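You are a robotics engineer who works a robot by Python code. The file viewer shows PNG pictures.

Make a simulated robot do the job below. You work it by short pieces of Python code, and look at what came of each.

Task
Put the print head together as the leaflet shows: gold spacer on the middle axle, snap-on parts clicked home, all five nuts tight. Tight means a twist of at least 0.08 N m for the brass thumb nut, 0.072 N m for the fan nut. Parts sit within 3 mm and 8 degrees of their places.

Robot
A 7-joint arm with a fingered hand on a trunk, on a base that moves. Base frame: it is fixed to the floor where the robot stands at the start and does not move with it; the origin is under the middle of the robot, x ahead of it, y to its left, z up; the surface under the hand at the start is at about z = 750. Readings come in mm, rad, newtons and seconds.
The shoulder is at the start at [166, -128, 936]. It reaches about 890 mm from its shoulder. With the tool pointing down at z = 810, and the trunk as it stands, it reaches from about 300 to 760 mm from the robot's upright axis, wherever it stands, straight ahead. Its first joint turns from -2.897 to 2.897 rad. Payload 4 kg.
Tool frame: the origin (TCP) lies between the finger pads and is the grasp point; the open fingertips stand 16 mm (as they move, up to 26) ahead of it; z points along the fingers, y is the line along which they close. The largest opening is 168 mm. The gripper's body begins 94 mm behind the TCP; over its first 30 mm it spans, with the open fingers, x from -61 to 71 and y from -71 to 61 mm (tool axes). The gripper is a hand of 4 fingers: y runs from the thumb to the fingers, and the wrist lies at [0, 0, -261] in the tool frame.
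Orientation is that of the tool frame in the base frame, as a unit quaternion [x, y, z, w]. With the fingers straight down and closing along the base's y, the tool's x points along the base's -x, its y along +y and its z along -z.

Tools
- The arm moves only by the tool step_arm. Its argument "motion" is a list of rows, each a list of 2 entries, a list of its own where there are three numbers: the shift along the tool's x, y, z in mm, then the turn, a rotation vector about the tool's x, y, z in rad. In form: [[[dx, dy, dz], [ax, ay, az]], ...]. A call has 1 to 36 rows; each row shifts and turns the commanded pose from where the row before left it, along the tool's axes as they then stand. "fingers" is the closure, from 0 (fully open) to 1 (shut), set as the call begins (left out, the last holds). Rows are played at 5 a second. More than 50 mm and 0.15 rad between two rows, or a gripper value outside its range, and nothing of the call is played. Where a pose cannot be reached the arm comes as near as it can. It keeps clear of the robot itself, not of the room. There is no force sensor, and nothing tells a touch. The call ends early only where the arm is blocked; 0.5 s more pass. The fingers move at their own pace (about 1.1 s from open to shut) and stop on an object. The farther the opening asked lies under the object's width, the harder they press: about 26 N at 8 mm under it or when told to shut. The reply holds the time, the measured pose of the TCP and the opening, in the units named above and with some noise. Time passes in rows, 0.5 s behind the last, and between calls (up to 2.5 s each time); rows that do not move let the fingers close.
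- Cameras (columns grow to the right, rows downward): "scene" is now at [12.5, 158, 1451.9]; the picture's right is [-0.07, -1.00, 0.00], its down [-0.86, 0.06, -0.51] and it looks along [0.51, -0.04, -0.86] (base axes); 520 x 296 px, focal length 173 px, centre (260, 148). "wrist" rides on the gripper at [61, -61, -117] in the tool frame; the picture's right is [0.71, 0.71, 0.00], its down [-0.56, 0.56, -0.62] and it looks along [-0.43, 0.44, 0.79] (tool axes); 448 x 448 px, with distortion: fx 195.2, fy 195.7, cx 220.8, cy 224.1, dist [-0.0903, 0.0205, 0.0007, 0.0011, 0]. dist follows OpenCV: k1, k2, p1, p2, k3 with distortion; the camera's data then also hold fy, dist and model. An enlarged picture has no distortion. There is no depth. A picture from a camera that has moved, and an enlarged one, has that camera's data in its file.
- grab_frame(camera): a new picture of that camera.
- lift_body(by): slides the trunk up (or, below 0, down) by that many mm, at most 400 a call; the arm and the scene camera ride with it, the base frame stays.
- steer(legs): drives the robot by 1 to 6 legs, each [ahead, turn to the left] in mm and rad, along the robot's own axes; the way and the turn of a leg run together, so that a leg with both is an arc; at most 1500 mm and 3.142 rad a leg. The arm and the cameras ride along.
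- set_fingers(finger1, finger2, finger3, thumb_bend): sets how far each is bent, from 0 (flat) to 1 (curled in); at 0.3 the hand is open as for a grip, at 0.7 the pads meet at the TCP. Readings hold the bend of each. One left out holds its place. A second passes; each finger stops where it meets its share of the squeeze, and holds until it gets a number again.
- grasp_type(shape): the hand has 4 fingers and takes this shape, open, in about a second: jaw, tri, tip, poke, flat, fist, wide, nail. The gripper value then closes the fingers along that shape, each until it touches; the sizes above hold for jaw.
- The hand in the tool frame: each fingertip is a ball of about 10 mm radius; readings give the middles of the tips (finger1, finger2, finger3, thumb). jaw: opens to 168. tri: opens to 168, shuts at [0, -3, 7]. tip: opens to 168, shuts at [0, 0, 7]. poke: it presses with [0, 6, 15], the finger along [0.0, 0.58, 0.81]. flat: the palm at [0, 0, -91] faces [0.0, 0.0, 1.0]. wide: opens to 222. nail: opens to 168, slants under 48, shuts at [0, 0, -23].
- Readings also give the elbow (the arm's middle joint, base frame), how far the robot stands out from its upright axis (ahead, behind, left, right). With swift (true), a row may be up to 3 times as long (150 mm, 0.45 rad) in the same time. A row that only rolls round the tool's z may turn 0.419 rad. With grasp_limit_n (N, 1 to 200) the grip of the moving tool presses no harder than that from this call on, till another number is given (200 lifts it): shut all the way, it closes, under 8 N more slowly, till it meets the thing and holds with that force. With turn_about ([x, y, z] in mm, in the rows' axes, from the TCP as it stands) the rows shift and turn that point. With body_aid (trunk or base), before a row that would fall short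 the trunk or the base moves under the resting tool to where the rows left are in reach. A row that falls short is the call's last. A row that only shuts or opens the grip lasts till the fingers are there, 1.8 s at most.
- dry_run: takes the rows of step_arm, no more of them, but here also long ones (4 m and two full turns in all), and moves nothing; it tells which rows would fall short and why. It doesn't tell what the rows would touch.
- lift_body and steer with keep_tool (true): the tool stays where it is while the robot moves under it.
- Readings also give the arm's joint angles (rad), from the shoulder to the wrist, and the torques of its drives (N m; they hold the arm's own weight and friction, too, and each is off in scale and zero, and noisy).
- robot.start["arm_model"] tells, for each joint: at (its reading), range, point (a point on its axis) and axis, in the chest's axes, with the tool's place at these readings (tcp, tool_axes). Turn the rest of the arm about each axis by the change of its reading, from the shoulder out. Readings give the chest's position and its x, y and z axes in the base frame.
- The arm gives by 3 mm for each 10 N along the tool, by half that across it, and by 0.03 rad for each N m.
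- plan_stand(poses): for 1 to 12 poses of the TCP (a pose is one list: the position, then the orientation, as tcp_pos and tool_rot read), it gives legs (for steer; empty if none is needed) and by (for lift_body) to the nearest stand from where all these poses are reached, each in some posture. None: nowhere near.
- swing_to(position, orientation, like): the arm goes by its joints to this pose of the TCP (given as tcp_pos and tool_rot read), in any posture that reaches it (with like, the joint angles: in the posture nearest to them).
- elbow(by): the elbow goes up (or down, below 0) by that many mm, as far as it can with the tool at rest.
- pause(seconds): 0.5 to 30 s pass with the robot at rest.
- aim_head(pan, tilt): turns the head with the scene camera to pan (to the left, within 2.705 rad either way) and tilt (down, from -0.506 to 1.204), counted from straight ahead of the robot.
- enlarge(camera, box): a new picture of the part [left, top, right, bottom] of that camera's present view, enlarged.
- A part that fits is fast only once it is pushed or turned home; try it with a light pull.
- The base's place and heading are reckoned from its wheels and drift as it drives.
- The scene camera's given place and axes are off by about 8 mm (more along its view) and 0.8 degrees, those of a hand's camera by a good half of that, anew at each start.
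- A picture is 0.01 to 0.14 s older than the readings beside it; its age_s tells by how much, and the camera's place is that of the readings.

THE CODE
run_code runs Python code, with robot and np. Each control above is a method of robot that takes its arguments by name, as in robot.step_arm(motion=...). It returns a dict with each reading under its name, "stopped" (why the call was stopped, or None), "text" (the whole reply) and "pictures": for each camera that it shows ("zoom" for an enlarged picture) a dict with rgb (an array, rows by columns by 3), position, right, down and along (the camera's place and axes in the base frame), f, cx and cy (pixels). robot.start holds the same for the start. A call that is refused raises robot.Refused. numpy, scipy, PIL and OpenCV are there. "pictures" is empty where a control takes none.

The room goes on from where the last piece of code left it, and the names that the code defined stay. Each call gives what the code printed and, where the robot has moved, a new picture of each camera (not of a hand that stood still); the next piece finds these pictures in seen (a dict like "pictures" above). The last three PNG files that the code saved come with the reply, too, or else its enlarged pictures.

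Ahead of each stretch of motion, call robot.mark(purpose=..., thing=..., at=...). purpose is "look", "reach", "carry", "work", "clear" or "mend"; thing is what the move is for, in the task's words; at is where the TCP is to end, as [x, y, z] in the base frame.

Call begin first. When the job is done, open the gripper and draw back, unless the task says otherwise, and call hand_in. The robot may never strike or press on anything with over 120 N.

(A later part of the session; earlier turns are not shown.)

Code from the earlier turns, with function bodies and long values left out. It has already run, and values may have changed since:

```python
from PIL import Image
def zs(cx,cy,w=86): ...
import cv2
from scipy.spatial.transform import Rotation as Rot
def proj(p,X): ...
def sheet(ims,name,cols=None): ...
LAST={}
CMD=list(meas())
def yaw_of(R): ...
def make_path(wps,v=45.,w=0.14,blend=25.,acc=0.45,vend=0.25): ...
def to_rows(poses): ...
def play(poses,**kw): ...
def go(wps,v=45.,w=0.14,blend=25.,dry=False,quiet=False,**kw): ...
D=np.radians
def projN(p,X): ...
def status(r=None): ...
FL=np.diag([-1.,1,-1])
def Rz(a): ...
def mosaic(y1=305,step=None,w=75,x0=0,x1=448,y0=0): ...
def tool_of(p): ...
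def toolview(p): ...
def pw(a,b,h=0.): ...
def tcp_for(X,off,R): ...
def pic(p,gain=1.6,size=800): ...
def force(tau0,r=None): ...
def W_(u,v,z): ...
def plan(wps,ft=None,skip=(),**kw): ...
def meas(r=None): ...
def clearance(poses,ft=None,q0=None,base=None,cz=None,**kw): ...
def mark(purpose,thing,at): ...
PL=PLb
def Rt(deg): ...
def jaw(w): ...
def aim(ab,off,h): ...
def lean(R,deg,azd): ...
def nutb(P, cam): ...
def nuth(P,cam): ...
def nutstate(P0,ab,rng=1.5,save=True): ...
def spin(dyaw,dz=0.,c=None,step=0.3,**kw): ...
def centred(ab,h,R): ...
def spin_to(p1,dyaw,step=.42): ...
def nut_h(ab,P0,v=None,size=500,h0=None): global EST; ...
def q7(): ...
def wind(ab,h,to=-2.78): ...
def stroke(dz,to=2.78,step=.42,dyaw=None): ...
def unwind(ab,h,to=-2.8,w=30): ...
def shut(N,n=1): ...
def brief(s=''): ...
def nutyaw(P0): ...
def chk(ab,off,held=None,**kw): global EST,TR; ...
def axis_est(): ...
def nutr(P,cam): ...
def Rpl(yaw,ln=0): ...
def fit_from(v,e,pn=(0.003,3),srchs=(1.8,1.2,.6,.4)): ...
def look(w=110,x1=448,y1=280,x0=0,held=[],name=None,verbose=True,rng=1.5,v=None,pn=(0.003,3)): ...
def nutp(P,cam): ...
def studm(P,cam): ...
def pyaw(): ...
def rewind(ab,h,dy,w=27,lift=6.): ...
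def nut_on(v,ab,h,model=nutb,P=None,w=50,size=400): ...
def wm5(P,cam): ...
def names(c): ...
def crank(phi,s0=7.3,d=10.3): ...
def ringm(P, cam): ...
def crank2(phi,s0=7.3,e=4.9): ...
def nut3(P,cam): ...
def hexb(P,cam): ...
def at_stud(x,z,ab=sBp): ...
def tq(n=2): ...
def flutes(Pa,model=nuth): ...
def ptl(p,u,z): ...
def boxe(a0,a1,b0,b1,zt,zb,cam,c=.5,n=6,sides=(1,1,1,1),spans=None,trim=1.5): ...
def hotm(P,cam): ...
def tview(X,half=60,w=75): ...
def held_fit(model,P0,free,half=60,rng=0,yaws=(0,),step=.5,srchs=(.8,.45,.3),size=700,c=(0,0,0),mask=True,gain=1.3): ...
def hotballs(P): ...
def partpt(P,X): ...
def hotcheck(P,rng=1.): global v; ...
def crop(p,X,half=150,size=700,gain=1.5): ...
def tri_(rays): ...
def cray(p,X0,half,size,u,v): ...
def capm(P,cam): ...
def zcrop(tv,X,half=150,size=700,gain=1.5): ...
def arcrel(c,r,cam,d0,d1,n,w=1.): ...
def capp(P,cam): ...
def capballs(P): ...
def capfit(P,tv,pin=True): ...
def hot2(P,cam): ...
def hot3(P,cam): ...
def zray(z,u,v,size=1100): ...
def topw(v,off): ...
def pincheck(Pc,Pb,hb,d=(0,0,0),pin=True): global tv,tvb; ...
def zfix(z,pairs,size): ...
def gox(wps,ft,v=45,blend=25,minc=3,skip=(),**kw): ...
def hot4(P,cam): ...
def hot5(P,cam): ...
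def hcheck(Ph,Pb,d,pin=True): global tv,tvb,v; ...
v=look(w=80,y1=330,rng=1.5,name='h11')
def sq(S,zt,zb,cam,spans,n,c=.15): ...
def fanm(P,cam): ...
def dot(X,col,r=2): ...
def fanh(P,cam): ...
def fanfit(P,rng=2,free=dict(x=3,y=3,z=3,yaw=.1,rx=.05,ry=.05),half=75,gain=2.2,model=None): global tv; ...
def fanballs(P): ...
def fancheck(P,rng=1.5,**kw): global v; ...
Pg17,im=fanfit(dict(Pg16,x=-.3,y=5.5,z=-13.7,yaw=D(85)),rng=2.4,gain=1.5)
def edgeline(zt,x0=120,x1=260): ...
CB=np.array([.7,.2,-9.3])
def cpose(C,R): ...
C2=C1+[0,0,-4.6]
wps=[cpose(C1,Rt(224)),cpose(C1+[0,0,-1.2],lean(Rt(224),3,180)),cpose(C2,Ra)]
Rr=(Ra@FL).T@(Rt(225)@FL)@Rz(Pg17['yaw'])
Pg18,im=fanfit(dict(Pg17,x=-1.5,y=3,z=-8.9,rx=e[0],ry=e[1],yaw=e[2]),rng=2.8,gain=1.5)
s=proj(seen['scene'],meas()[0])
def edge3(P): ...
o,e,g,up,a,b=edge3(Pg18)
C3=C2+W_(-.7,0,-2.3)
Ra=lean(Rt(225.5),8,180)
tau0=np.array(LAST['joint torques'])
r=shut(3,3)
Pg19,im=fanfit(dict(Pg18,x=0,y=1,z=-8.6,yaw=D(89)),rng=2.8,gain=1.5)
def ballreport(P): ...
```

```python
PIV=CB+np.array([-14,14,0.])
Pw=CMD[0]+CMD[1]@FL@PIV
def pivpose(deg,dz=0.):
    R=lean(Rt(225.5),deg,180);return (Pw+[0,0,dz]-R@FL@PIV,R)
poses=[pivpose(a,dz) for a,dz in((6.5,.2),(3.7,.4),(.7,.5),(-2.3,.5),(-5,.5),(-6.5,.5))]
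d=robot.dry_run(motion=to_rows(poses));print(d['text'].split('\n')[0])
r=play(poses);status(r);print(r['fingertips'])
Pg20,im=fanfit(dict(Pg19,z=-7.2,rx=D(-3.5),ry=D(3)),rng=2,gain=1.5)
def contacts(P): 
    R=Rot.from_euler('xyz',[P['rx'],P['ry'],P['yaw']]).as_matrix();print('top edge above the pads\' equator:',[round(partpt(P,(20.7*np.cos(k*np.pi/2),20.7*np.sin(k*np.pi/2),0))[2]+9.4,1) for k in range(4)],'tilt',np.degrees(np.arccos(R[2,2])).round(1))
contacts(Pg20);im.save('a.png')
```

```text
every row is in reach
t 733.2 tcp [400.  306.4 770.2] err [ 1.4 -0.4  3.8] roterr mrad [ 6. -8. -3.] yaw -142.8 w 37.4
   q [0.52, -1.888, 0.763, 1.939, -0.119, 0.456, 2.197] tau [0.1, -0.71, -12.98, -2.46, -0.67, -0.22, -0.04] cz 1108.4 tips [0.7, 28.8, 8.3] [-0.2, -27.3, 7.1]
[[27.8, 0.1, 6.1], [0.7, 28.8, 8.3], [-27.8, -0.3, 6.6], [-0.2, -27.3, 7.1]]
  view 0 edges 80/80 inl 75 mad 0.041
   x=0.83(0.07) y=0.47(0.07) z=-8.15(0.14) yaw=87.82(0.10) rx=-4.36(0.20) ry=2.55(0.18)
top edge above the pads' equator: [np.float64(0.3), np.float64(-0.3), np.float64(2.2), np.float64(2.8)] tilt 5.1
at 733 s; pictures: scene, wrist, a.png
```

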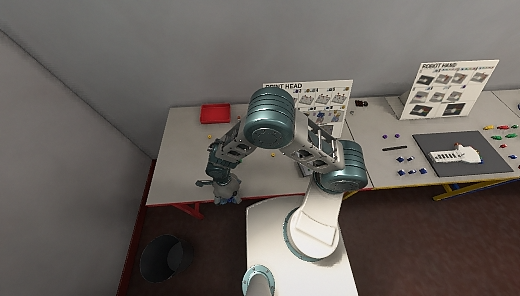

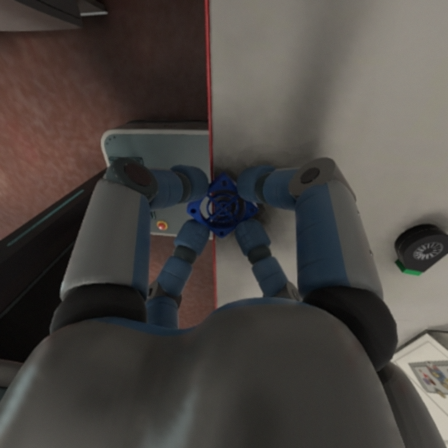

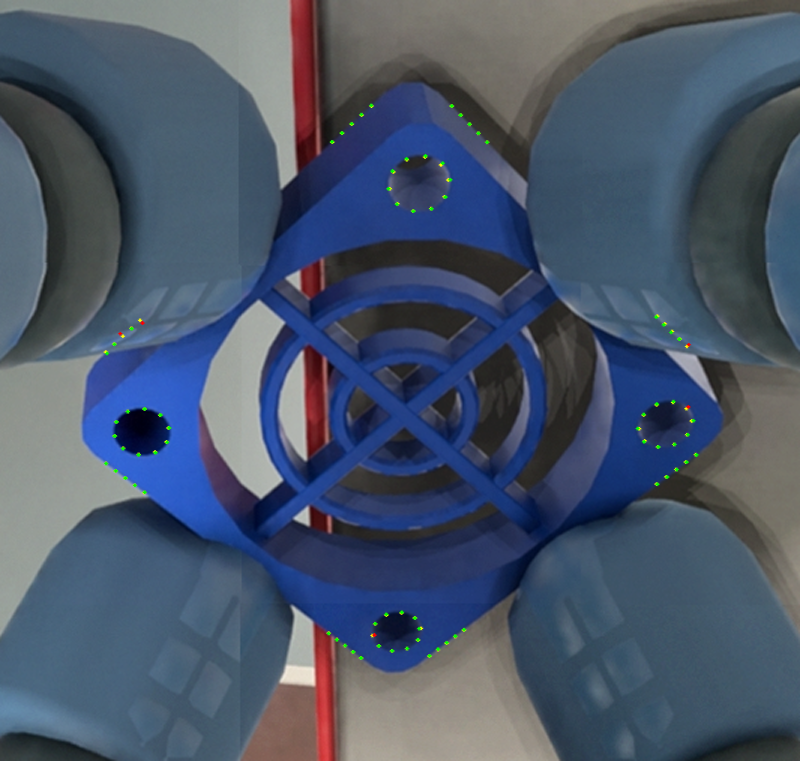

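```python
poses=[pivpose(a,.5) for a in(-8,-11,-14,-15.5)]
d=robot.dry_run(motion=to_rows(poses));print(d['text'].split('\n')[0])
if 'every row' in d['text']:
    r=play(poses);status(r);print(r['fingertips'])
    Pg21,im=fanfit(dict(Pg20,z=-7.6,rx=D(-3),ry=D(1.5)),rng=1.6,gain=1.5);contacts(Pg21);im.save('a.png')
```

```text
every row is in reach
t 734.5 tcp [403.4 305.7 773.7] err [ 2.8 -0.8  4.6] roterr mrad [-1. -6.  2.] yaw -143.3 w 37.2
   q [0.524, -1.747, 0.808, 1.874, -0.288, 0.532, 2.133] tau [-0.62, -0.33, -12.04, -2.34, -0.68, -0.2, -0.09] cz 1108.4 tips [0.7, 28.8, 8.3] [-0.2, -27.3, 7.1]
[[27.8, 0.1, 6.1], [0.7, 28.8, 8.3], [-27.8, -0.3, 6.6], [-0.2, -27.3, 7.1]]
  view 0 edges 78/80 inl 78 mad 0.031
   x=0.86(0.07) y=0.19(0.07) z=-7.93(0.14) yaw=87.93(0.09) rx=-3.71(0.18) ry=1.50(0.17)
top edge above the pads' equator: [np.float64(0.9), np.float64(0.1), np.float64(2.0), np.float64(2.8)] tilt 4.0
at 735 s; pictures: scene, wrist, a.png
```

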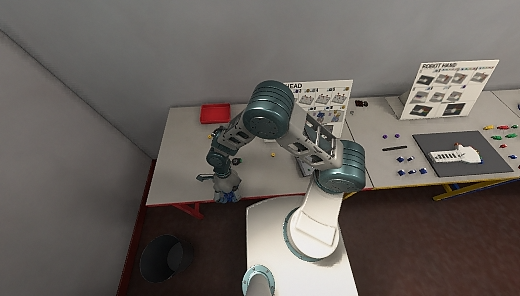

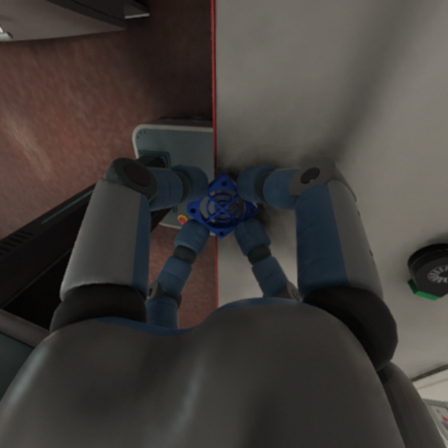

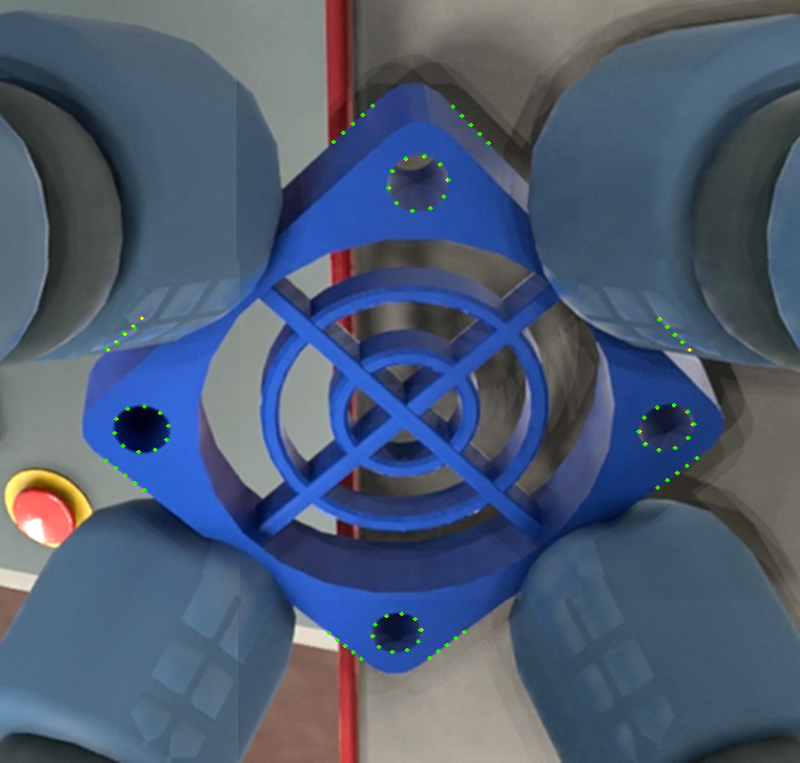

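```python
mark('carry','guard',pw(-55,0,52))
p1=pivpose(-17,-.6);C=p1[0]
poses=[p1,p1]
save_=[CMD[0].copy(),CMD[1].copy()];CMD[0],CMD[1]=p1
poses+=make_path([(C+W_(6,0,3),lean(Rt(225),-15,180)),(C+W_(45,-10,6),lean(Rt(222),-4,180)),(W_(432,290,778),lean(Rt(215),3,172)),(W_(440,190,780),lean(Rt(205),3.5,160))],v=30,w=.09,blend=8)
CMD[0],CMD[1]=save_
d=robot.dry_run(motion=to_rows(poses));print(len(poses),d['text'].split('\n')[0])
if 'every row' in d['text']:
    r=play(poses);status(r);print(r['fingertips'])
    Pg22,im=fanfit(dict(Pg21,z=-8),rng=1.6,gain=1.5);contacts(Pg22);im.save('a.png')
```

```text
12 every row is in reach
t 737.4 tcp [465.  127.1 781. ] err [ 2.9 -0.1  1. ] roterr mrad [2. 1. 2.] yaw -162.9 w 38.2
   q [0.846, -1.888, 0.564, 2.334, 0.061, 0.23, 2.159] tau [-0.33, -0.5, -10.77, -2.12, 0.19, -0.05, 0.01] cz 1108.3 tips [-0.3, 29.4, 7.5] [0.0, -26.9, 5.7]
[[27.8, -0.1, 7.5], [-0.3, 29.4, 7.5], [-27.8, -0.3, 6.6], [0.0, -26.9, 5.7]]
  view 0 edges 78/80 inl 73 mad 0.026
   x=0.85(0.07) y=0.72(0.07) z=-8.65(0.15) yaw=87.95(0.09) rx=-5.76(0.17) ry=5.10(0.16)
top edge above the pads' equator: [np.float64(-1.1), np.float64(-1.3), np.float64(2.6), np.float64(2.8)] tilt 7.7
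at 737 s; pictures: scene, wrist, a.png
```

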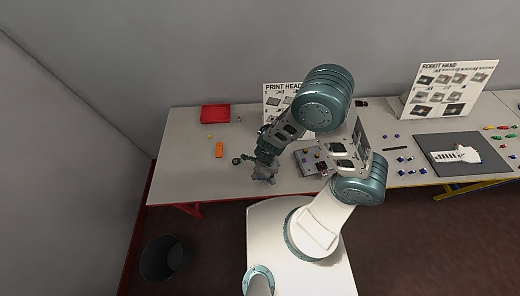

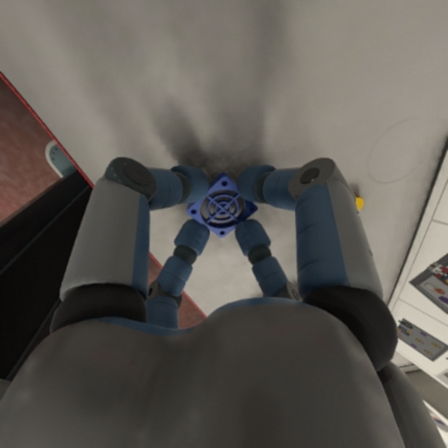

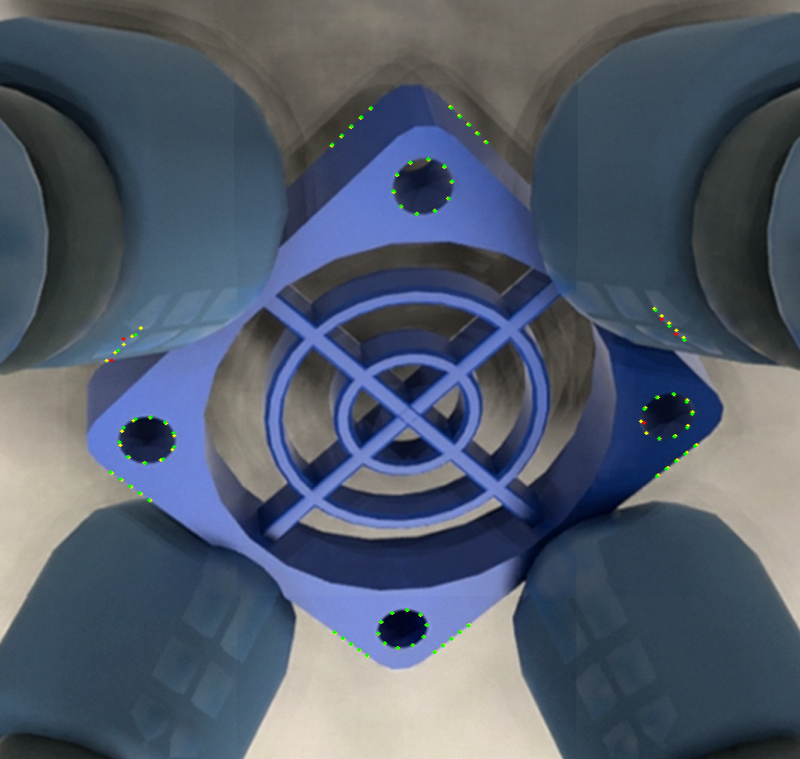

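```python
PIV=np.array([-14,14,-7.]);Pw=CMD[0]+CMD[1]@FL@PIV;print(Pw);Pw[2]=759.3-.8
def pivpose(deg,dz=0.):
    R=lean(Rt(205),deg,340);return (Pw+[0,0,dz]-R@FL@PIV,R)
poses=[pivpose(a,dz) for a,dz in((0,1.5),(7,.4),(15,0),(23,0),(29.5,0),(33,0))]
clearance(poses,LAST['fingertips'])
d=robot.dry_run(motion=to_rows(poses));print(d['text'].split('\n')[0])
if 'every row' in d['text']:
    mark('mend','guard',poses[-1][0])
    r=play(poses);status(r);print(r['fingertips'])
    Pg23,im=fanfit(dict(Pg22,z=-7.5,rx=D(-2),ry=D(1.5)),rng=1.6,gain=1.5);contacts(Pg23);im.save('a.png')
```

```text
[479.924 117.77  774.222]
clear {'ik': (-0.0, 5), 'arm-leaf': (122.7, 5), 'hand-leaf': (120.6, 5), 'wall': (315.6, 5), 'table': (-4.8, 5)} q [ 0.85 -1.29  0.89  1.95 -0.51  0.67  1.82]
every row is in reach
t 739.1 tcp [471.8 123.2 779.4] err [ 3.2 -0.6  4.2] roterr mrad [ 2. -5.  3.] yaw -167.7 w 38.3
   q [0.845, -1.278, 0.871, 1.946, -0.515, 0.684, 1.822] tau [-0.3, -0.46, -12.07, -1.43, -1.06, 0.35, -0.13] cz 1106.9 tips [0.3, 27.7, 6.9] [0.8, -28.3, 6.2]
[[27.7, 1.0, 5.6], [0.3, 27.7, 6.9], [-29.6, 0.3, 6.6], [0.8, -28.3, 6.2]]
  view 0 edges 78/80 inl 72 mad 0.024
   x=1.19(0.07) y=0.14(0.07) z=-7.59(0.15) yaw=88.62(0.08) rx=-0.04(0.17) ry=1.57(0.16)
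top edge above the pads' equator: [np.float64(1.2), np.float64(1.8), np.float64(2.4), np.float64(1.8)] tilt 1.6
at 739 s; pictures: scene, wrist, a.png
```

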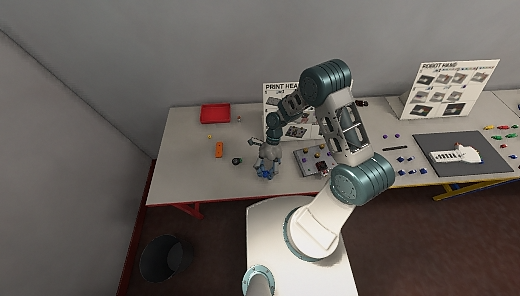

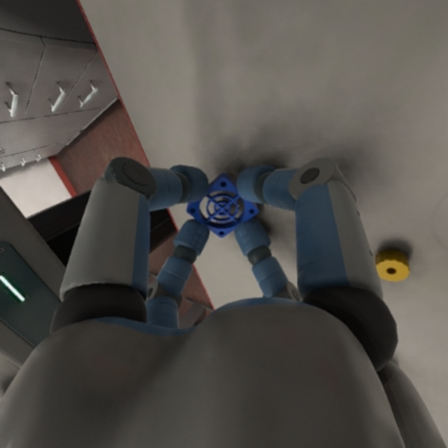

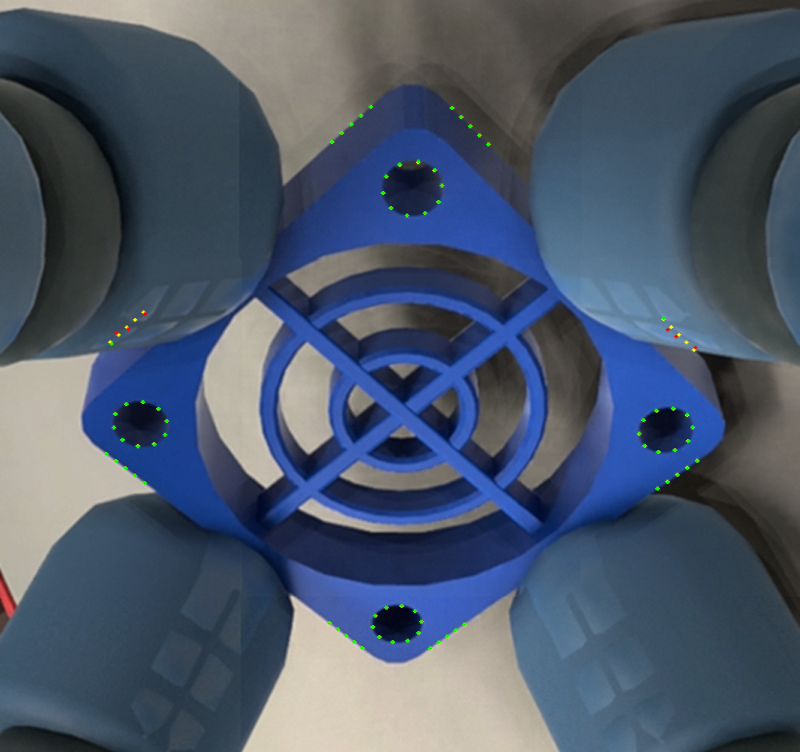

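```python
import inspect
def Rpart(P): return Rot.from_euler('xyz',[P['rx'],P['ry'],P['yaw']]).as_matrix()
def Rlevel(P,deg): return Rz(PL['yaw']+D(deg))@Rpart(P).T@FL.T
Pg24,im=fanfit(Pg23,rng=.8,gain=1.5);print({k:round(float(np.degrees(x) if k in('yaw','rx','ry') else x),2) for k,x in Pg24.items()});contacts(Pg24)
Rg=Rlevel(Pg24,270);print(np.degrees(yaw_of(Rg)-PL['yaw']),Rg[:,2])
off=partpt(Pg24,(0,0,-8));print(off)
EST=np.array([3.2,1.0,0.1])
pH=tcp_for(pw(-55,0,44),off,Rg)-EST;print(pH)
wps=[(CMD[0]+[0,0,22],lean(Rt(205),28,340)),(np.array([470,60,835.]),lean(Rt(200),6,340)),(pH+[0,60,6],Rg),(pH,Rg)]
print(plan(wps,ft=jaw(41),blend=20)[0])
go(wps,v=50,w=.12,blend=20,dry=True);im.save('a.png')
```

```text
view 0 edges 78/80 inl 75 mad 0.018
   x=1.18(0.07) y=0.14(0.07) z=-7.61(0.15) yaw=88.58(0.08) rx=-0.15(0.16) ry=1.58(0.16)
{'x': 1.18, 'y': 0.14, 'z': -7.61, 'yaw': 88.58, 'rx': -0.15, 'ry': 1.58, 'S': 20.71, 'H': 8.0, 'd': 16.0, 'r': 2.31, 'held': 1.0}
top edge above the pads' equator: [np.float64(1.2), np.float64(1.7), np.float64(2.4), np.float64(1.8)] tilt 1.6
-178.58663320671388 [ 0.004 -0.027 -1.   ]
[  1.199  -0.085 -15.603]
[ 443.648 -141.685  833.406]
clear {'ik': (-0.0, 28), 'arm-leaf': (130.5, 0), 'hand-leaf': (122.9, 0), 'wall': (319.9, 0), 'table': (0.6, 0), 'sB': (6.0, 26), 'sF': (7.9, 26), 'heater': (6.7, 27), 'therm': (6.6, 28)} q [ 1.39 -1.43  0.31  2.45  0.03  0.38  1.37]
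{'ik': (-0.0, 28), 'arm-leaf': (130.5, 0), 'hand-leaf': (122.9, 0), 'wall': (319.9, 0), 'table': (0.6, 0), 'sB': (6.0, 26), 'sF': (7.9, 26), 'heater': (6.7, 27), 'therm': (6.6, 28)}
10 every row is in reach
fingertips at the last pose, as now bent (base frame): [[474.0, -140.0, 828.0], [448.0, -170.0, 828.0], [417.0, -144.0, 827.0], [444.0, -114.0, 827.0]]
at 739 s; pictures: scene, wrist, a.png
```

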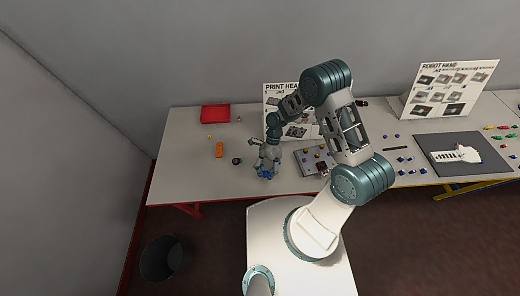

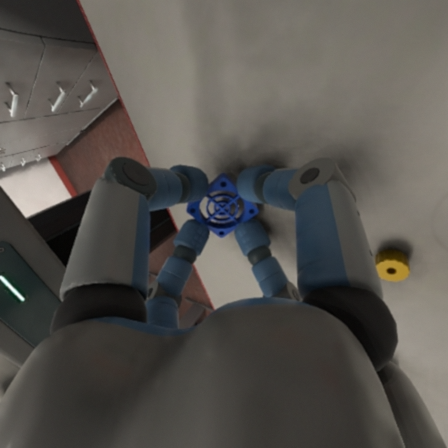

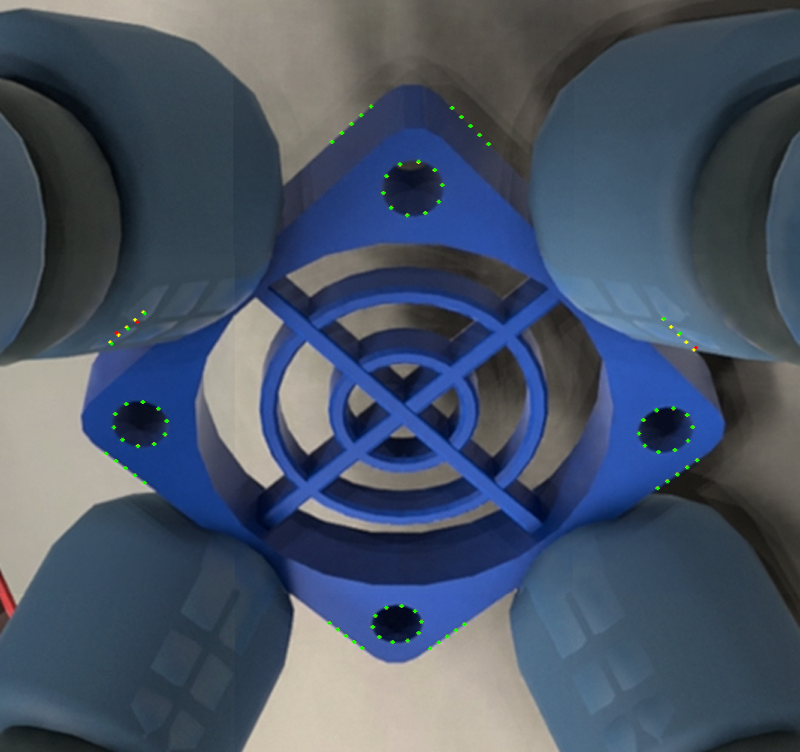

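```python
mark('carry','blue guard',pH)
r=go([(CMD[0]+[0,-3,10],lean(Rt(205),30,340)),(np.array([468,75,800.]),lean(Rt(198),4,340))],v=40,w=.12,blend=10)
Pg25,im=fanfit(Pg24,rng=1.2,gain=1.5);contacts(Pg25);im.save('a.png')
```

```text
t 740.8 tcp [470.   75.4 801.6] err [2.  0.4 1.6] roterr mrad [ 4. -0. -1.] yaw -170.1 w 38.3
   q [0.96, -1.681, 0.478, 2.353, -0.066, 0.34, 1.997] tau [-0.49, -0.75, -10.31, -2.11, -0.19, -0.11, -0.01] cz 1106.9 tips [0.2, 29.2, 6.8] [0.8, -28.3, 6.2]
  view 0 edges 79/80 inl 77 mad 0.013
   x=1.05(0.06) y=0.50(0.06) z=-8.33(0.14) yaw=88.36(0.08) rx=-3.01(0.16) ry=3.90(0.15)
top edge above the pads' equator: [np.float64(-0.3), np.float64(-0.0), np.float64(2.5), np.float64(2.1)] tilt 4.9
at 741 s; pictures: scene, wrist, a.png
```

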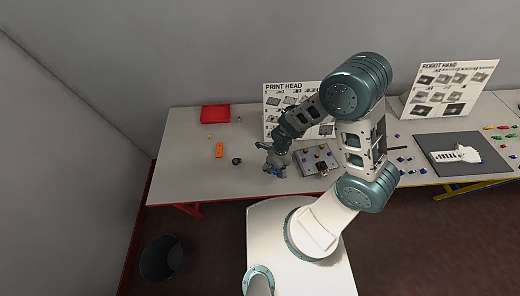

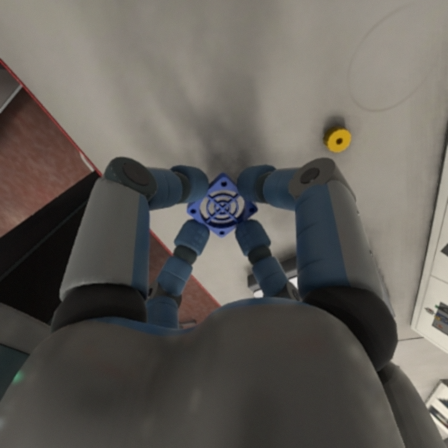

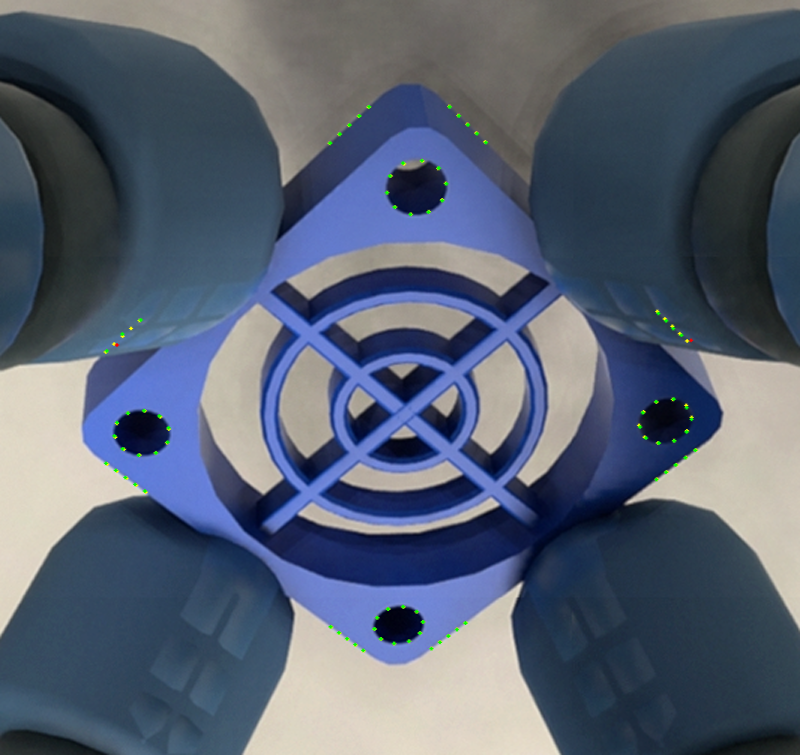

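```python
Pg26,im=fanfit(Pg25,rng=1.2,gain=1.5);contacts(Pg26);im.save('a.png')
print(LAST['fingertips'],LAST['time_s'])
print(LAST['text'])
```

```text
view 0 edges 79/80 inl 77 mad 0.014
   x=1.03(0.06) y=0.49(0.06) z=-8.29(0.14) yaw=88.42(0.08) rx=-2.90(0.17) ry=3.84(0.16)
top edge above the pads' equator: [np.float64(-0.3), np.float64(0.1), np.float64(2.5), np.float64(2.2)] tilt 4.8
[[27.6, -0.4, 6.7], [0.2, 29.2, 6.8], [-27.9, 0.2, 7.3], [0.8, -28.3, 6.2]] 740.8
time_s: 740.8
tcp_pos: [470.0, 75.4, 801.6]
tool_rot: [0.996, 0.087, -0.029, -0.021]
grip_width: 38.3
shape: jaw
bend: [0.61, 0.61, 0.61, 0.61]
fingertips: [[27.6, -0.4, 6.7], [0.2, 29.2, 6.8], [-27.9, 0.2, 7.3], [0.8, -28.3, 6.2]]
joint angles: [0.96, -1.681, 0.478, 2.353, -0.066, 0.34, 1.997]
joint torques: [-0.49, -0.75, -10.31, -2.11, -0.19, -0.11, -0.01]
elbow: [387.4, -2.0, 1325.4]
joints allow a turn about the tool's z of: [1.047, -4.887]
trunk travel left (down, up): [-590.0, 0.0]
robot x, y, heading: [124.4, 65.8, -0.14]
stands out: [419.0, 255.0, 267.0, 267.0]
chest position: [124.8, 69.1, 1106.9]
chest axes: [[0.99, -0.1408, 0.0002], [0.1408, 0.99, 0.0001], [-0.0002, 0.0, 1.0]]
head pan, tilt: [-0.07, 1.037]
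at 741 s; pictures: a.png
```

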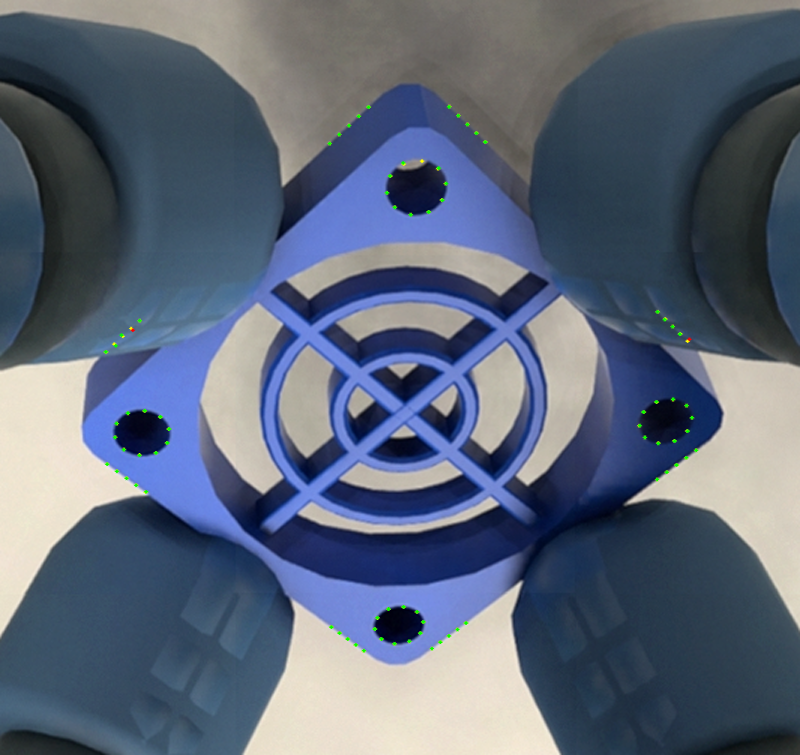

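```python
r=robot.pause(seconds=0.5);print(r['time_s'],r['fingertips'])
Pg26,im=fanfit(Pg25,rng=1.2,gain=1.5);contacts(Pg26);im.save('a.png')
```

```text
741.3 [[27.6, -0.4, 6.7], [0.2, 29.2, 6.8], [-27.9, 0.2, 7.3], [0.8, -28.3, 6.2]]
  view 0 edges 79/80 inl 79 mad 0.015
   x=1.03(0.06) y=0.49(0.06) z=-8.29(0.14) yaw=88.42(0.08) rx=-2.91(0.17) ry=3.84(0.16)
top edge above the pads' equator: [np.float64(-0.3), np.float64(0.1), np.float64(2.5), np.float64(2.2)] tilt 4.8
at 741 s; pictures: scene, wrist, a.png
```

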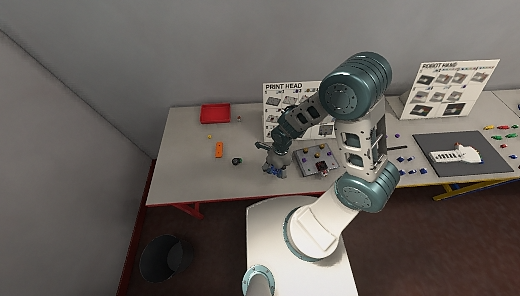

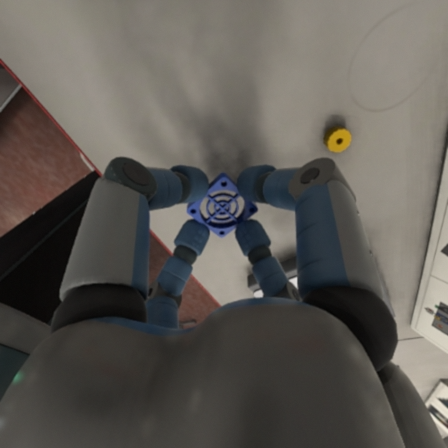

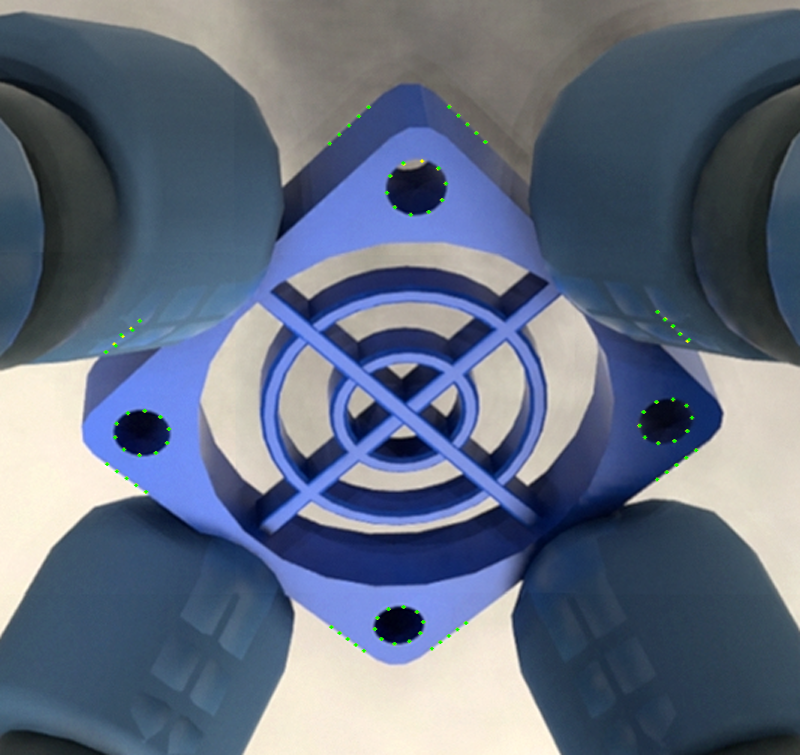

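```python
Rg=Rlevel(Pg26,270);off=partpt(Pg26,(0,0,-8))
pH=tcp_for(pw(-55,0,44),off,Rg)-EST;print(pH,off)
wps=[(np.array([462,20,832.]),lean(Rt(195),0,340)),(pH+[2,55,6],Rg),(pH,Rg)]
mark('carry','blue guard',pH)
r=gox(wps,jaw(41),v=42,w=.1,blend=25)
Pg27=fancheck(Pg26,gain=1.5);contacts(Pg27)
```

```text
[ 443.048 -141.018  834.086] [  1.424  -0.054 -16.266]
clear {'ik': (-0.0, 20), 'arm-leaf': (253.7, 0), 'hand-leaf': (147.3, 0), 'wall': (422.0, 0), 'table': (31.6, 0), 'heater': (6.0, 19), 'sB': (7.8, 18), 'sF': (9.4, 18), 'therm': (5.9, 20)} q [ 1.38 -1.46  0.27  2.52  0.06  0.29  1.41]
t 743.3 tcp [ 443.5 -142.6  835.4] err [ 0.5 -1.6  1.3] roterr mrad [ 4.  4. -4.] yaw -175.6 w 38.3
   q [1.655, -1.724, 0.374, 2.321, 0.061, 0.389, 1.396] tau [0.65, -0.26, -10.47, -3.01, 0.19, -0.23, -0.08] cz 1106.6 tips [0.2, 29.2, 6.8] [0.8, -28.3, 6.2]
  view 0 edges 78/80 inl 74 mad 0.024
   x=0.85(0.07) y=0.45(0.07) z=-8.18(0.15) yaw=88.44(0.08) rx=-2.97(0.17) ry=3.97(0.16)
view 0 edges 67/150 inl 66 mad 0.017 d [ 0.2 -1.3 -0.6] [-0.22 -2.8  -1.9 ] sd [0.44 0.31 0.2 ] | starts [66, 66, 55, 42, 22]
  tool in plate [-54.74   0.97  61.42] tilt mrad [ 47.7 -61.4] yaw -178.84 true-read [ 2.4  2.5 -0.1] true-CMD [2.9 0.9 1.2]
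  hole-stud [-0.19 -0.04 45.32]
  hole-stud [-0.27  0.1  45.19]
top edge above the pads' equator: [np.float64(-0.2), np.float64(0.2), np.float64(2.7), np.float64(2.3)] tilt 5.0
at 743 s; pictures: scene, wrist, a.png
```

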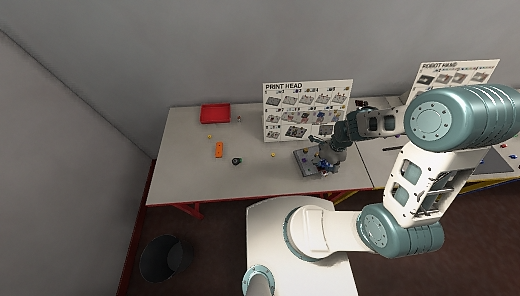

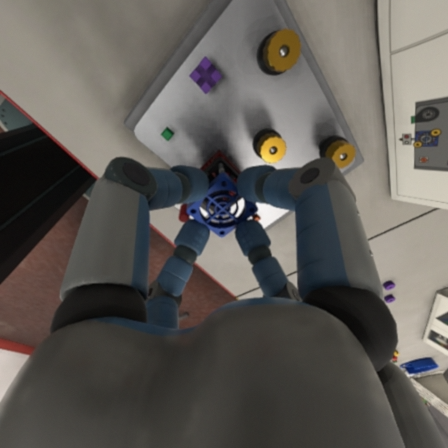

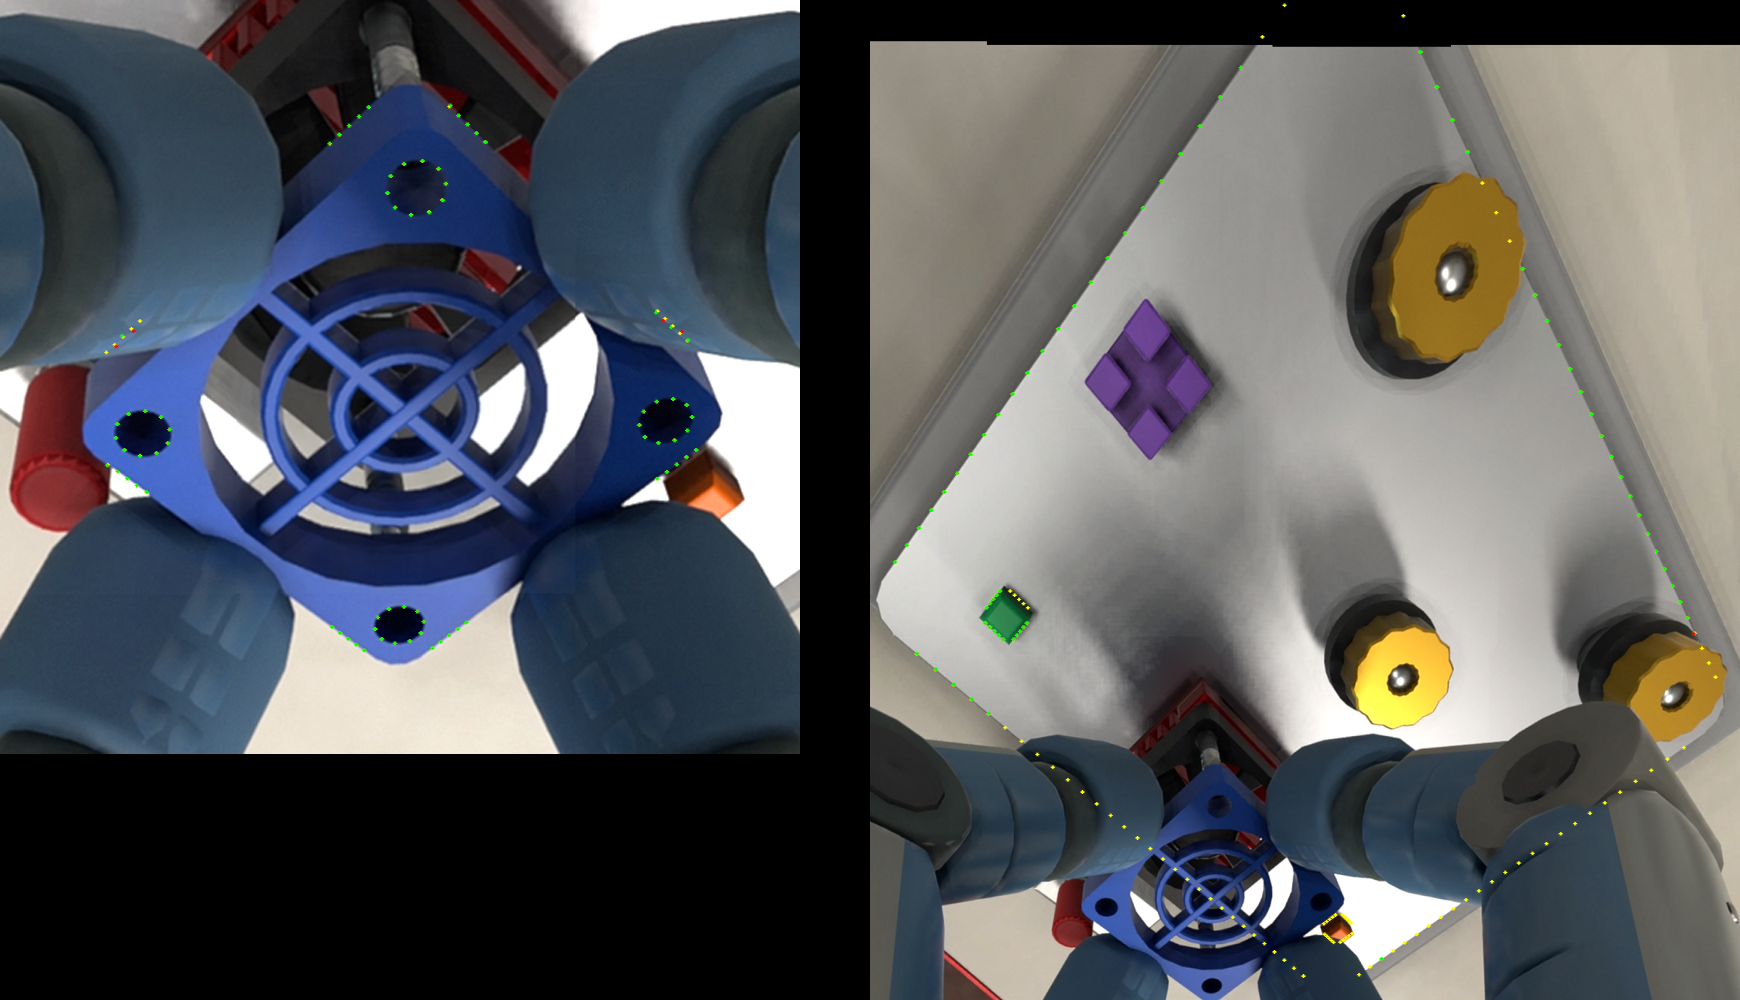

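```python
EST=np.array([3.05,.95,.6]);t_,Rtrue=tool_of(v);off=partpt(Pg27,(0,0,-8))
Rw=Rtrue@FL@Rpart(Pg27);print('guard tilt mrad',(Rw[:2,2]*1000).round(1),'yaw',np.degrees(np.arctan2(Rw[1,0],Rw[0,0])-PL['yaw']).round(2))
p1=aim((-55,0.03),off,42.);p2=aim((-55,0.03),off,34.5);print(p1[0]-CMD[0])
mark('carry','blue guard',p2[0])
poses=[((CMD[0]+p1[0])/2,p1[1]),p1]+[(p1[0]+(p2[0]-p1[0])*k/9,p1[1]) for k in range(1,10)]
r=play(poses);status(r)
Pg28=fancheck(Pg27,gain=1.5);contacts(Pg28)
```

```text
guard tilt mrad [ 4.1 -7.9] yaw -90.21
[ 0.041 -0.091 -2.614]
t 746.0 tcp [ 445.8 -140.9  825.7] err [2.7 0.2 1.7] roterr mrad [ 2.  4. -4.] yaw -175.6 w 36.8
   q [1.646, -1.721, 0.41, 2.32, 0.063, 0.354, 1.401] tau [-0.13, -0.7, -10.82, -3.5, 0.04, -0.58, -0.04] cz 1106.6 tips [0.2, 29.2, 6.8] [0.0, -27.6, 7.0]
  view 0 edges 77/80 inl 72 mad 0.017
   x=1.05(0.07) y=0.28(0.07) z=-8.48(0.15) yaw=88.66(0.09) rx=-2.28(0.17) ry=3.27(0.17)
view 0 edges 70/150 inl 69 mad 0.016 d [-0.4 -1.4 -0.2] [ 0.17 -2.29 -1.31] sd [0.41 0.29 0.19] | starts [69, 69, 57, 69, 34]
  tool in plate [-53.65   1.24  51.39] tilt mrad [ 47.  -63.2] yaw -178.86 true-read [ 1.2  1.1 -0.4] true-CMD [3.9 1.3 1.3]
  hole-stud [ 0.75  0.29 34.93]
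  hole-stud [ 0.76  0.34 34.89]
top edge above the pads' equator: [np.float64(-0.3), np.float64(0.1), np.float64(2.1), np.float64(1.7)] tilt 4.0
at 746 s; pictures: scene, wrist, a.png
```

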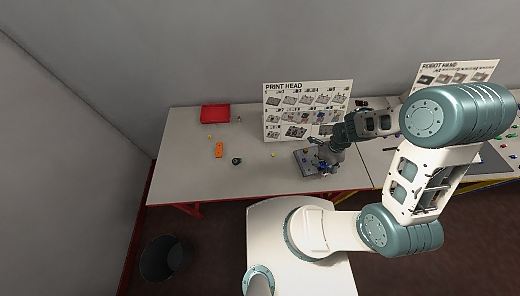

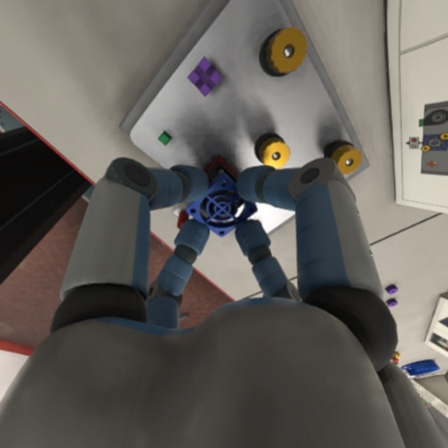

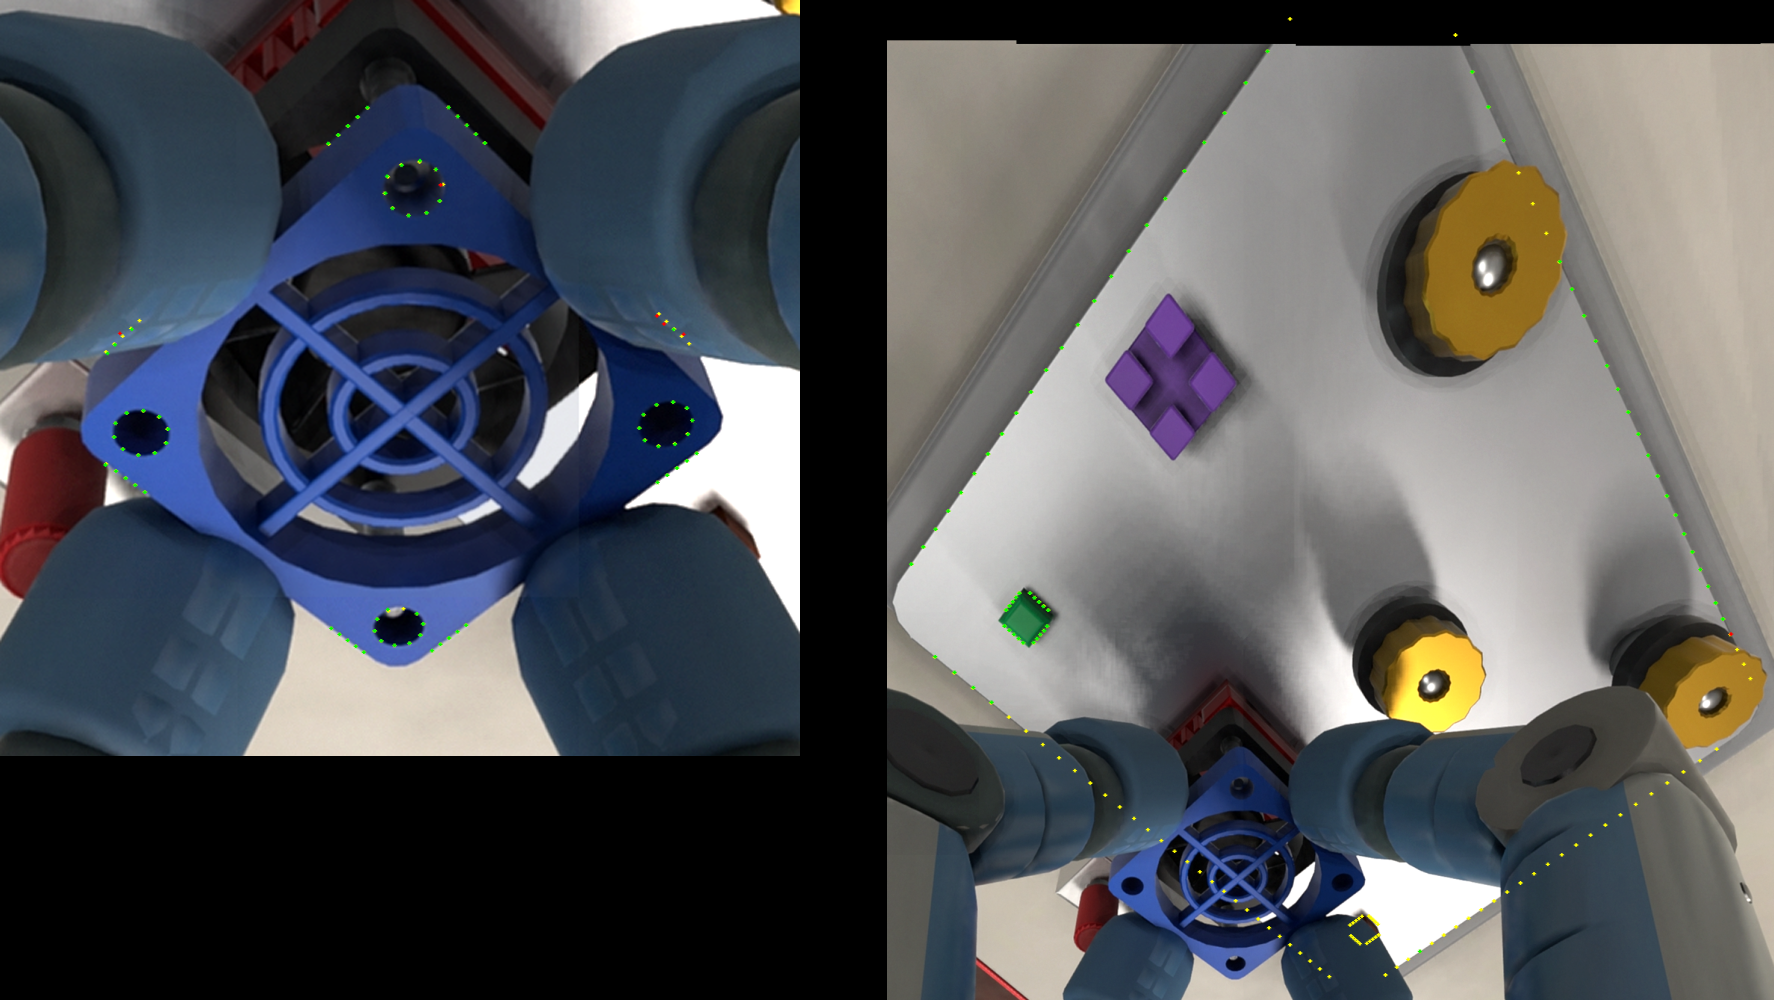

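```python
mark('clear','blue guard',CMD[0])
r=play([(CMD[0]+[-.4,-.3,-.3],CMD[1].copy())]*3,fingers=1-45/168,grasp_limit_n=200);status(r);print(r['fingertips'])
v=look(w=90,y1=300,held=fanballs(Pg28),name='g9')
Pgd=dict(Pg28);Pgd.update(x=pw(-55,0,30.2)[0],y=pw(-55,0,30.2)[1],z=pw(-55,0,30.2)[2],yaw=PL['yaw'],rx=0,ry=0);Pgd.pop('held')
tv=tview(np.array([1,0,-20.]),80);Image.fromarray(tv['rgb']).resize((1000,1000)).save('a.png') if 'rgb' in tv else print(tv.keys())
```

```text
t 747.4 tcp [ 445.9 -140.9  825.6] err [3.2 0.5 1.9] roterr mrad [ 2.  2. -4.] yaw -175.6 w 45.1
   q [1.648, -1.721, 0.41, 2.321, 0.063, 0.353, 1.403] tau [0.27, -0.31, -10.68, -2.9, 0.03, -0.17, -0.03] cz 1106.6 tips [0.4, 31.1, 7.2] [0.6, -32.4, 6.6]
[[32.2, 0.1, 6.7], [0.4, 31.1, 7.2], [-32.3, -0.1, 5.9], [0.6, -32.4, 6.6]]
view 0 edges 70/150 inl 70 mad 0.013 d [-0.4 -1.7 -0.4] [ 0.26 -2.25 -1.32] sd [0.41 0.27 0.17] | starts [70, 70, 57, 70, 42]
  tool in plate [-53.6    1.19  51.3 ] tilt mrad [ 48.3 -63. ] yaw -178.87 true-read [ 1.1  1.  -0.4] true-CMD [4.4 1.6 1.5]
at 747 s; pictures: scene, wrist, a.png
```

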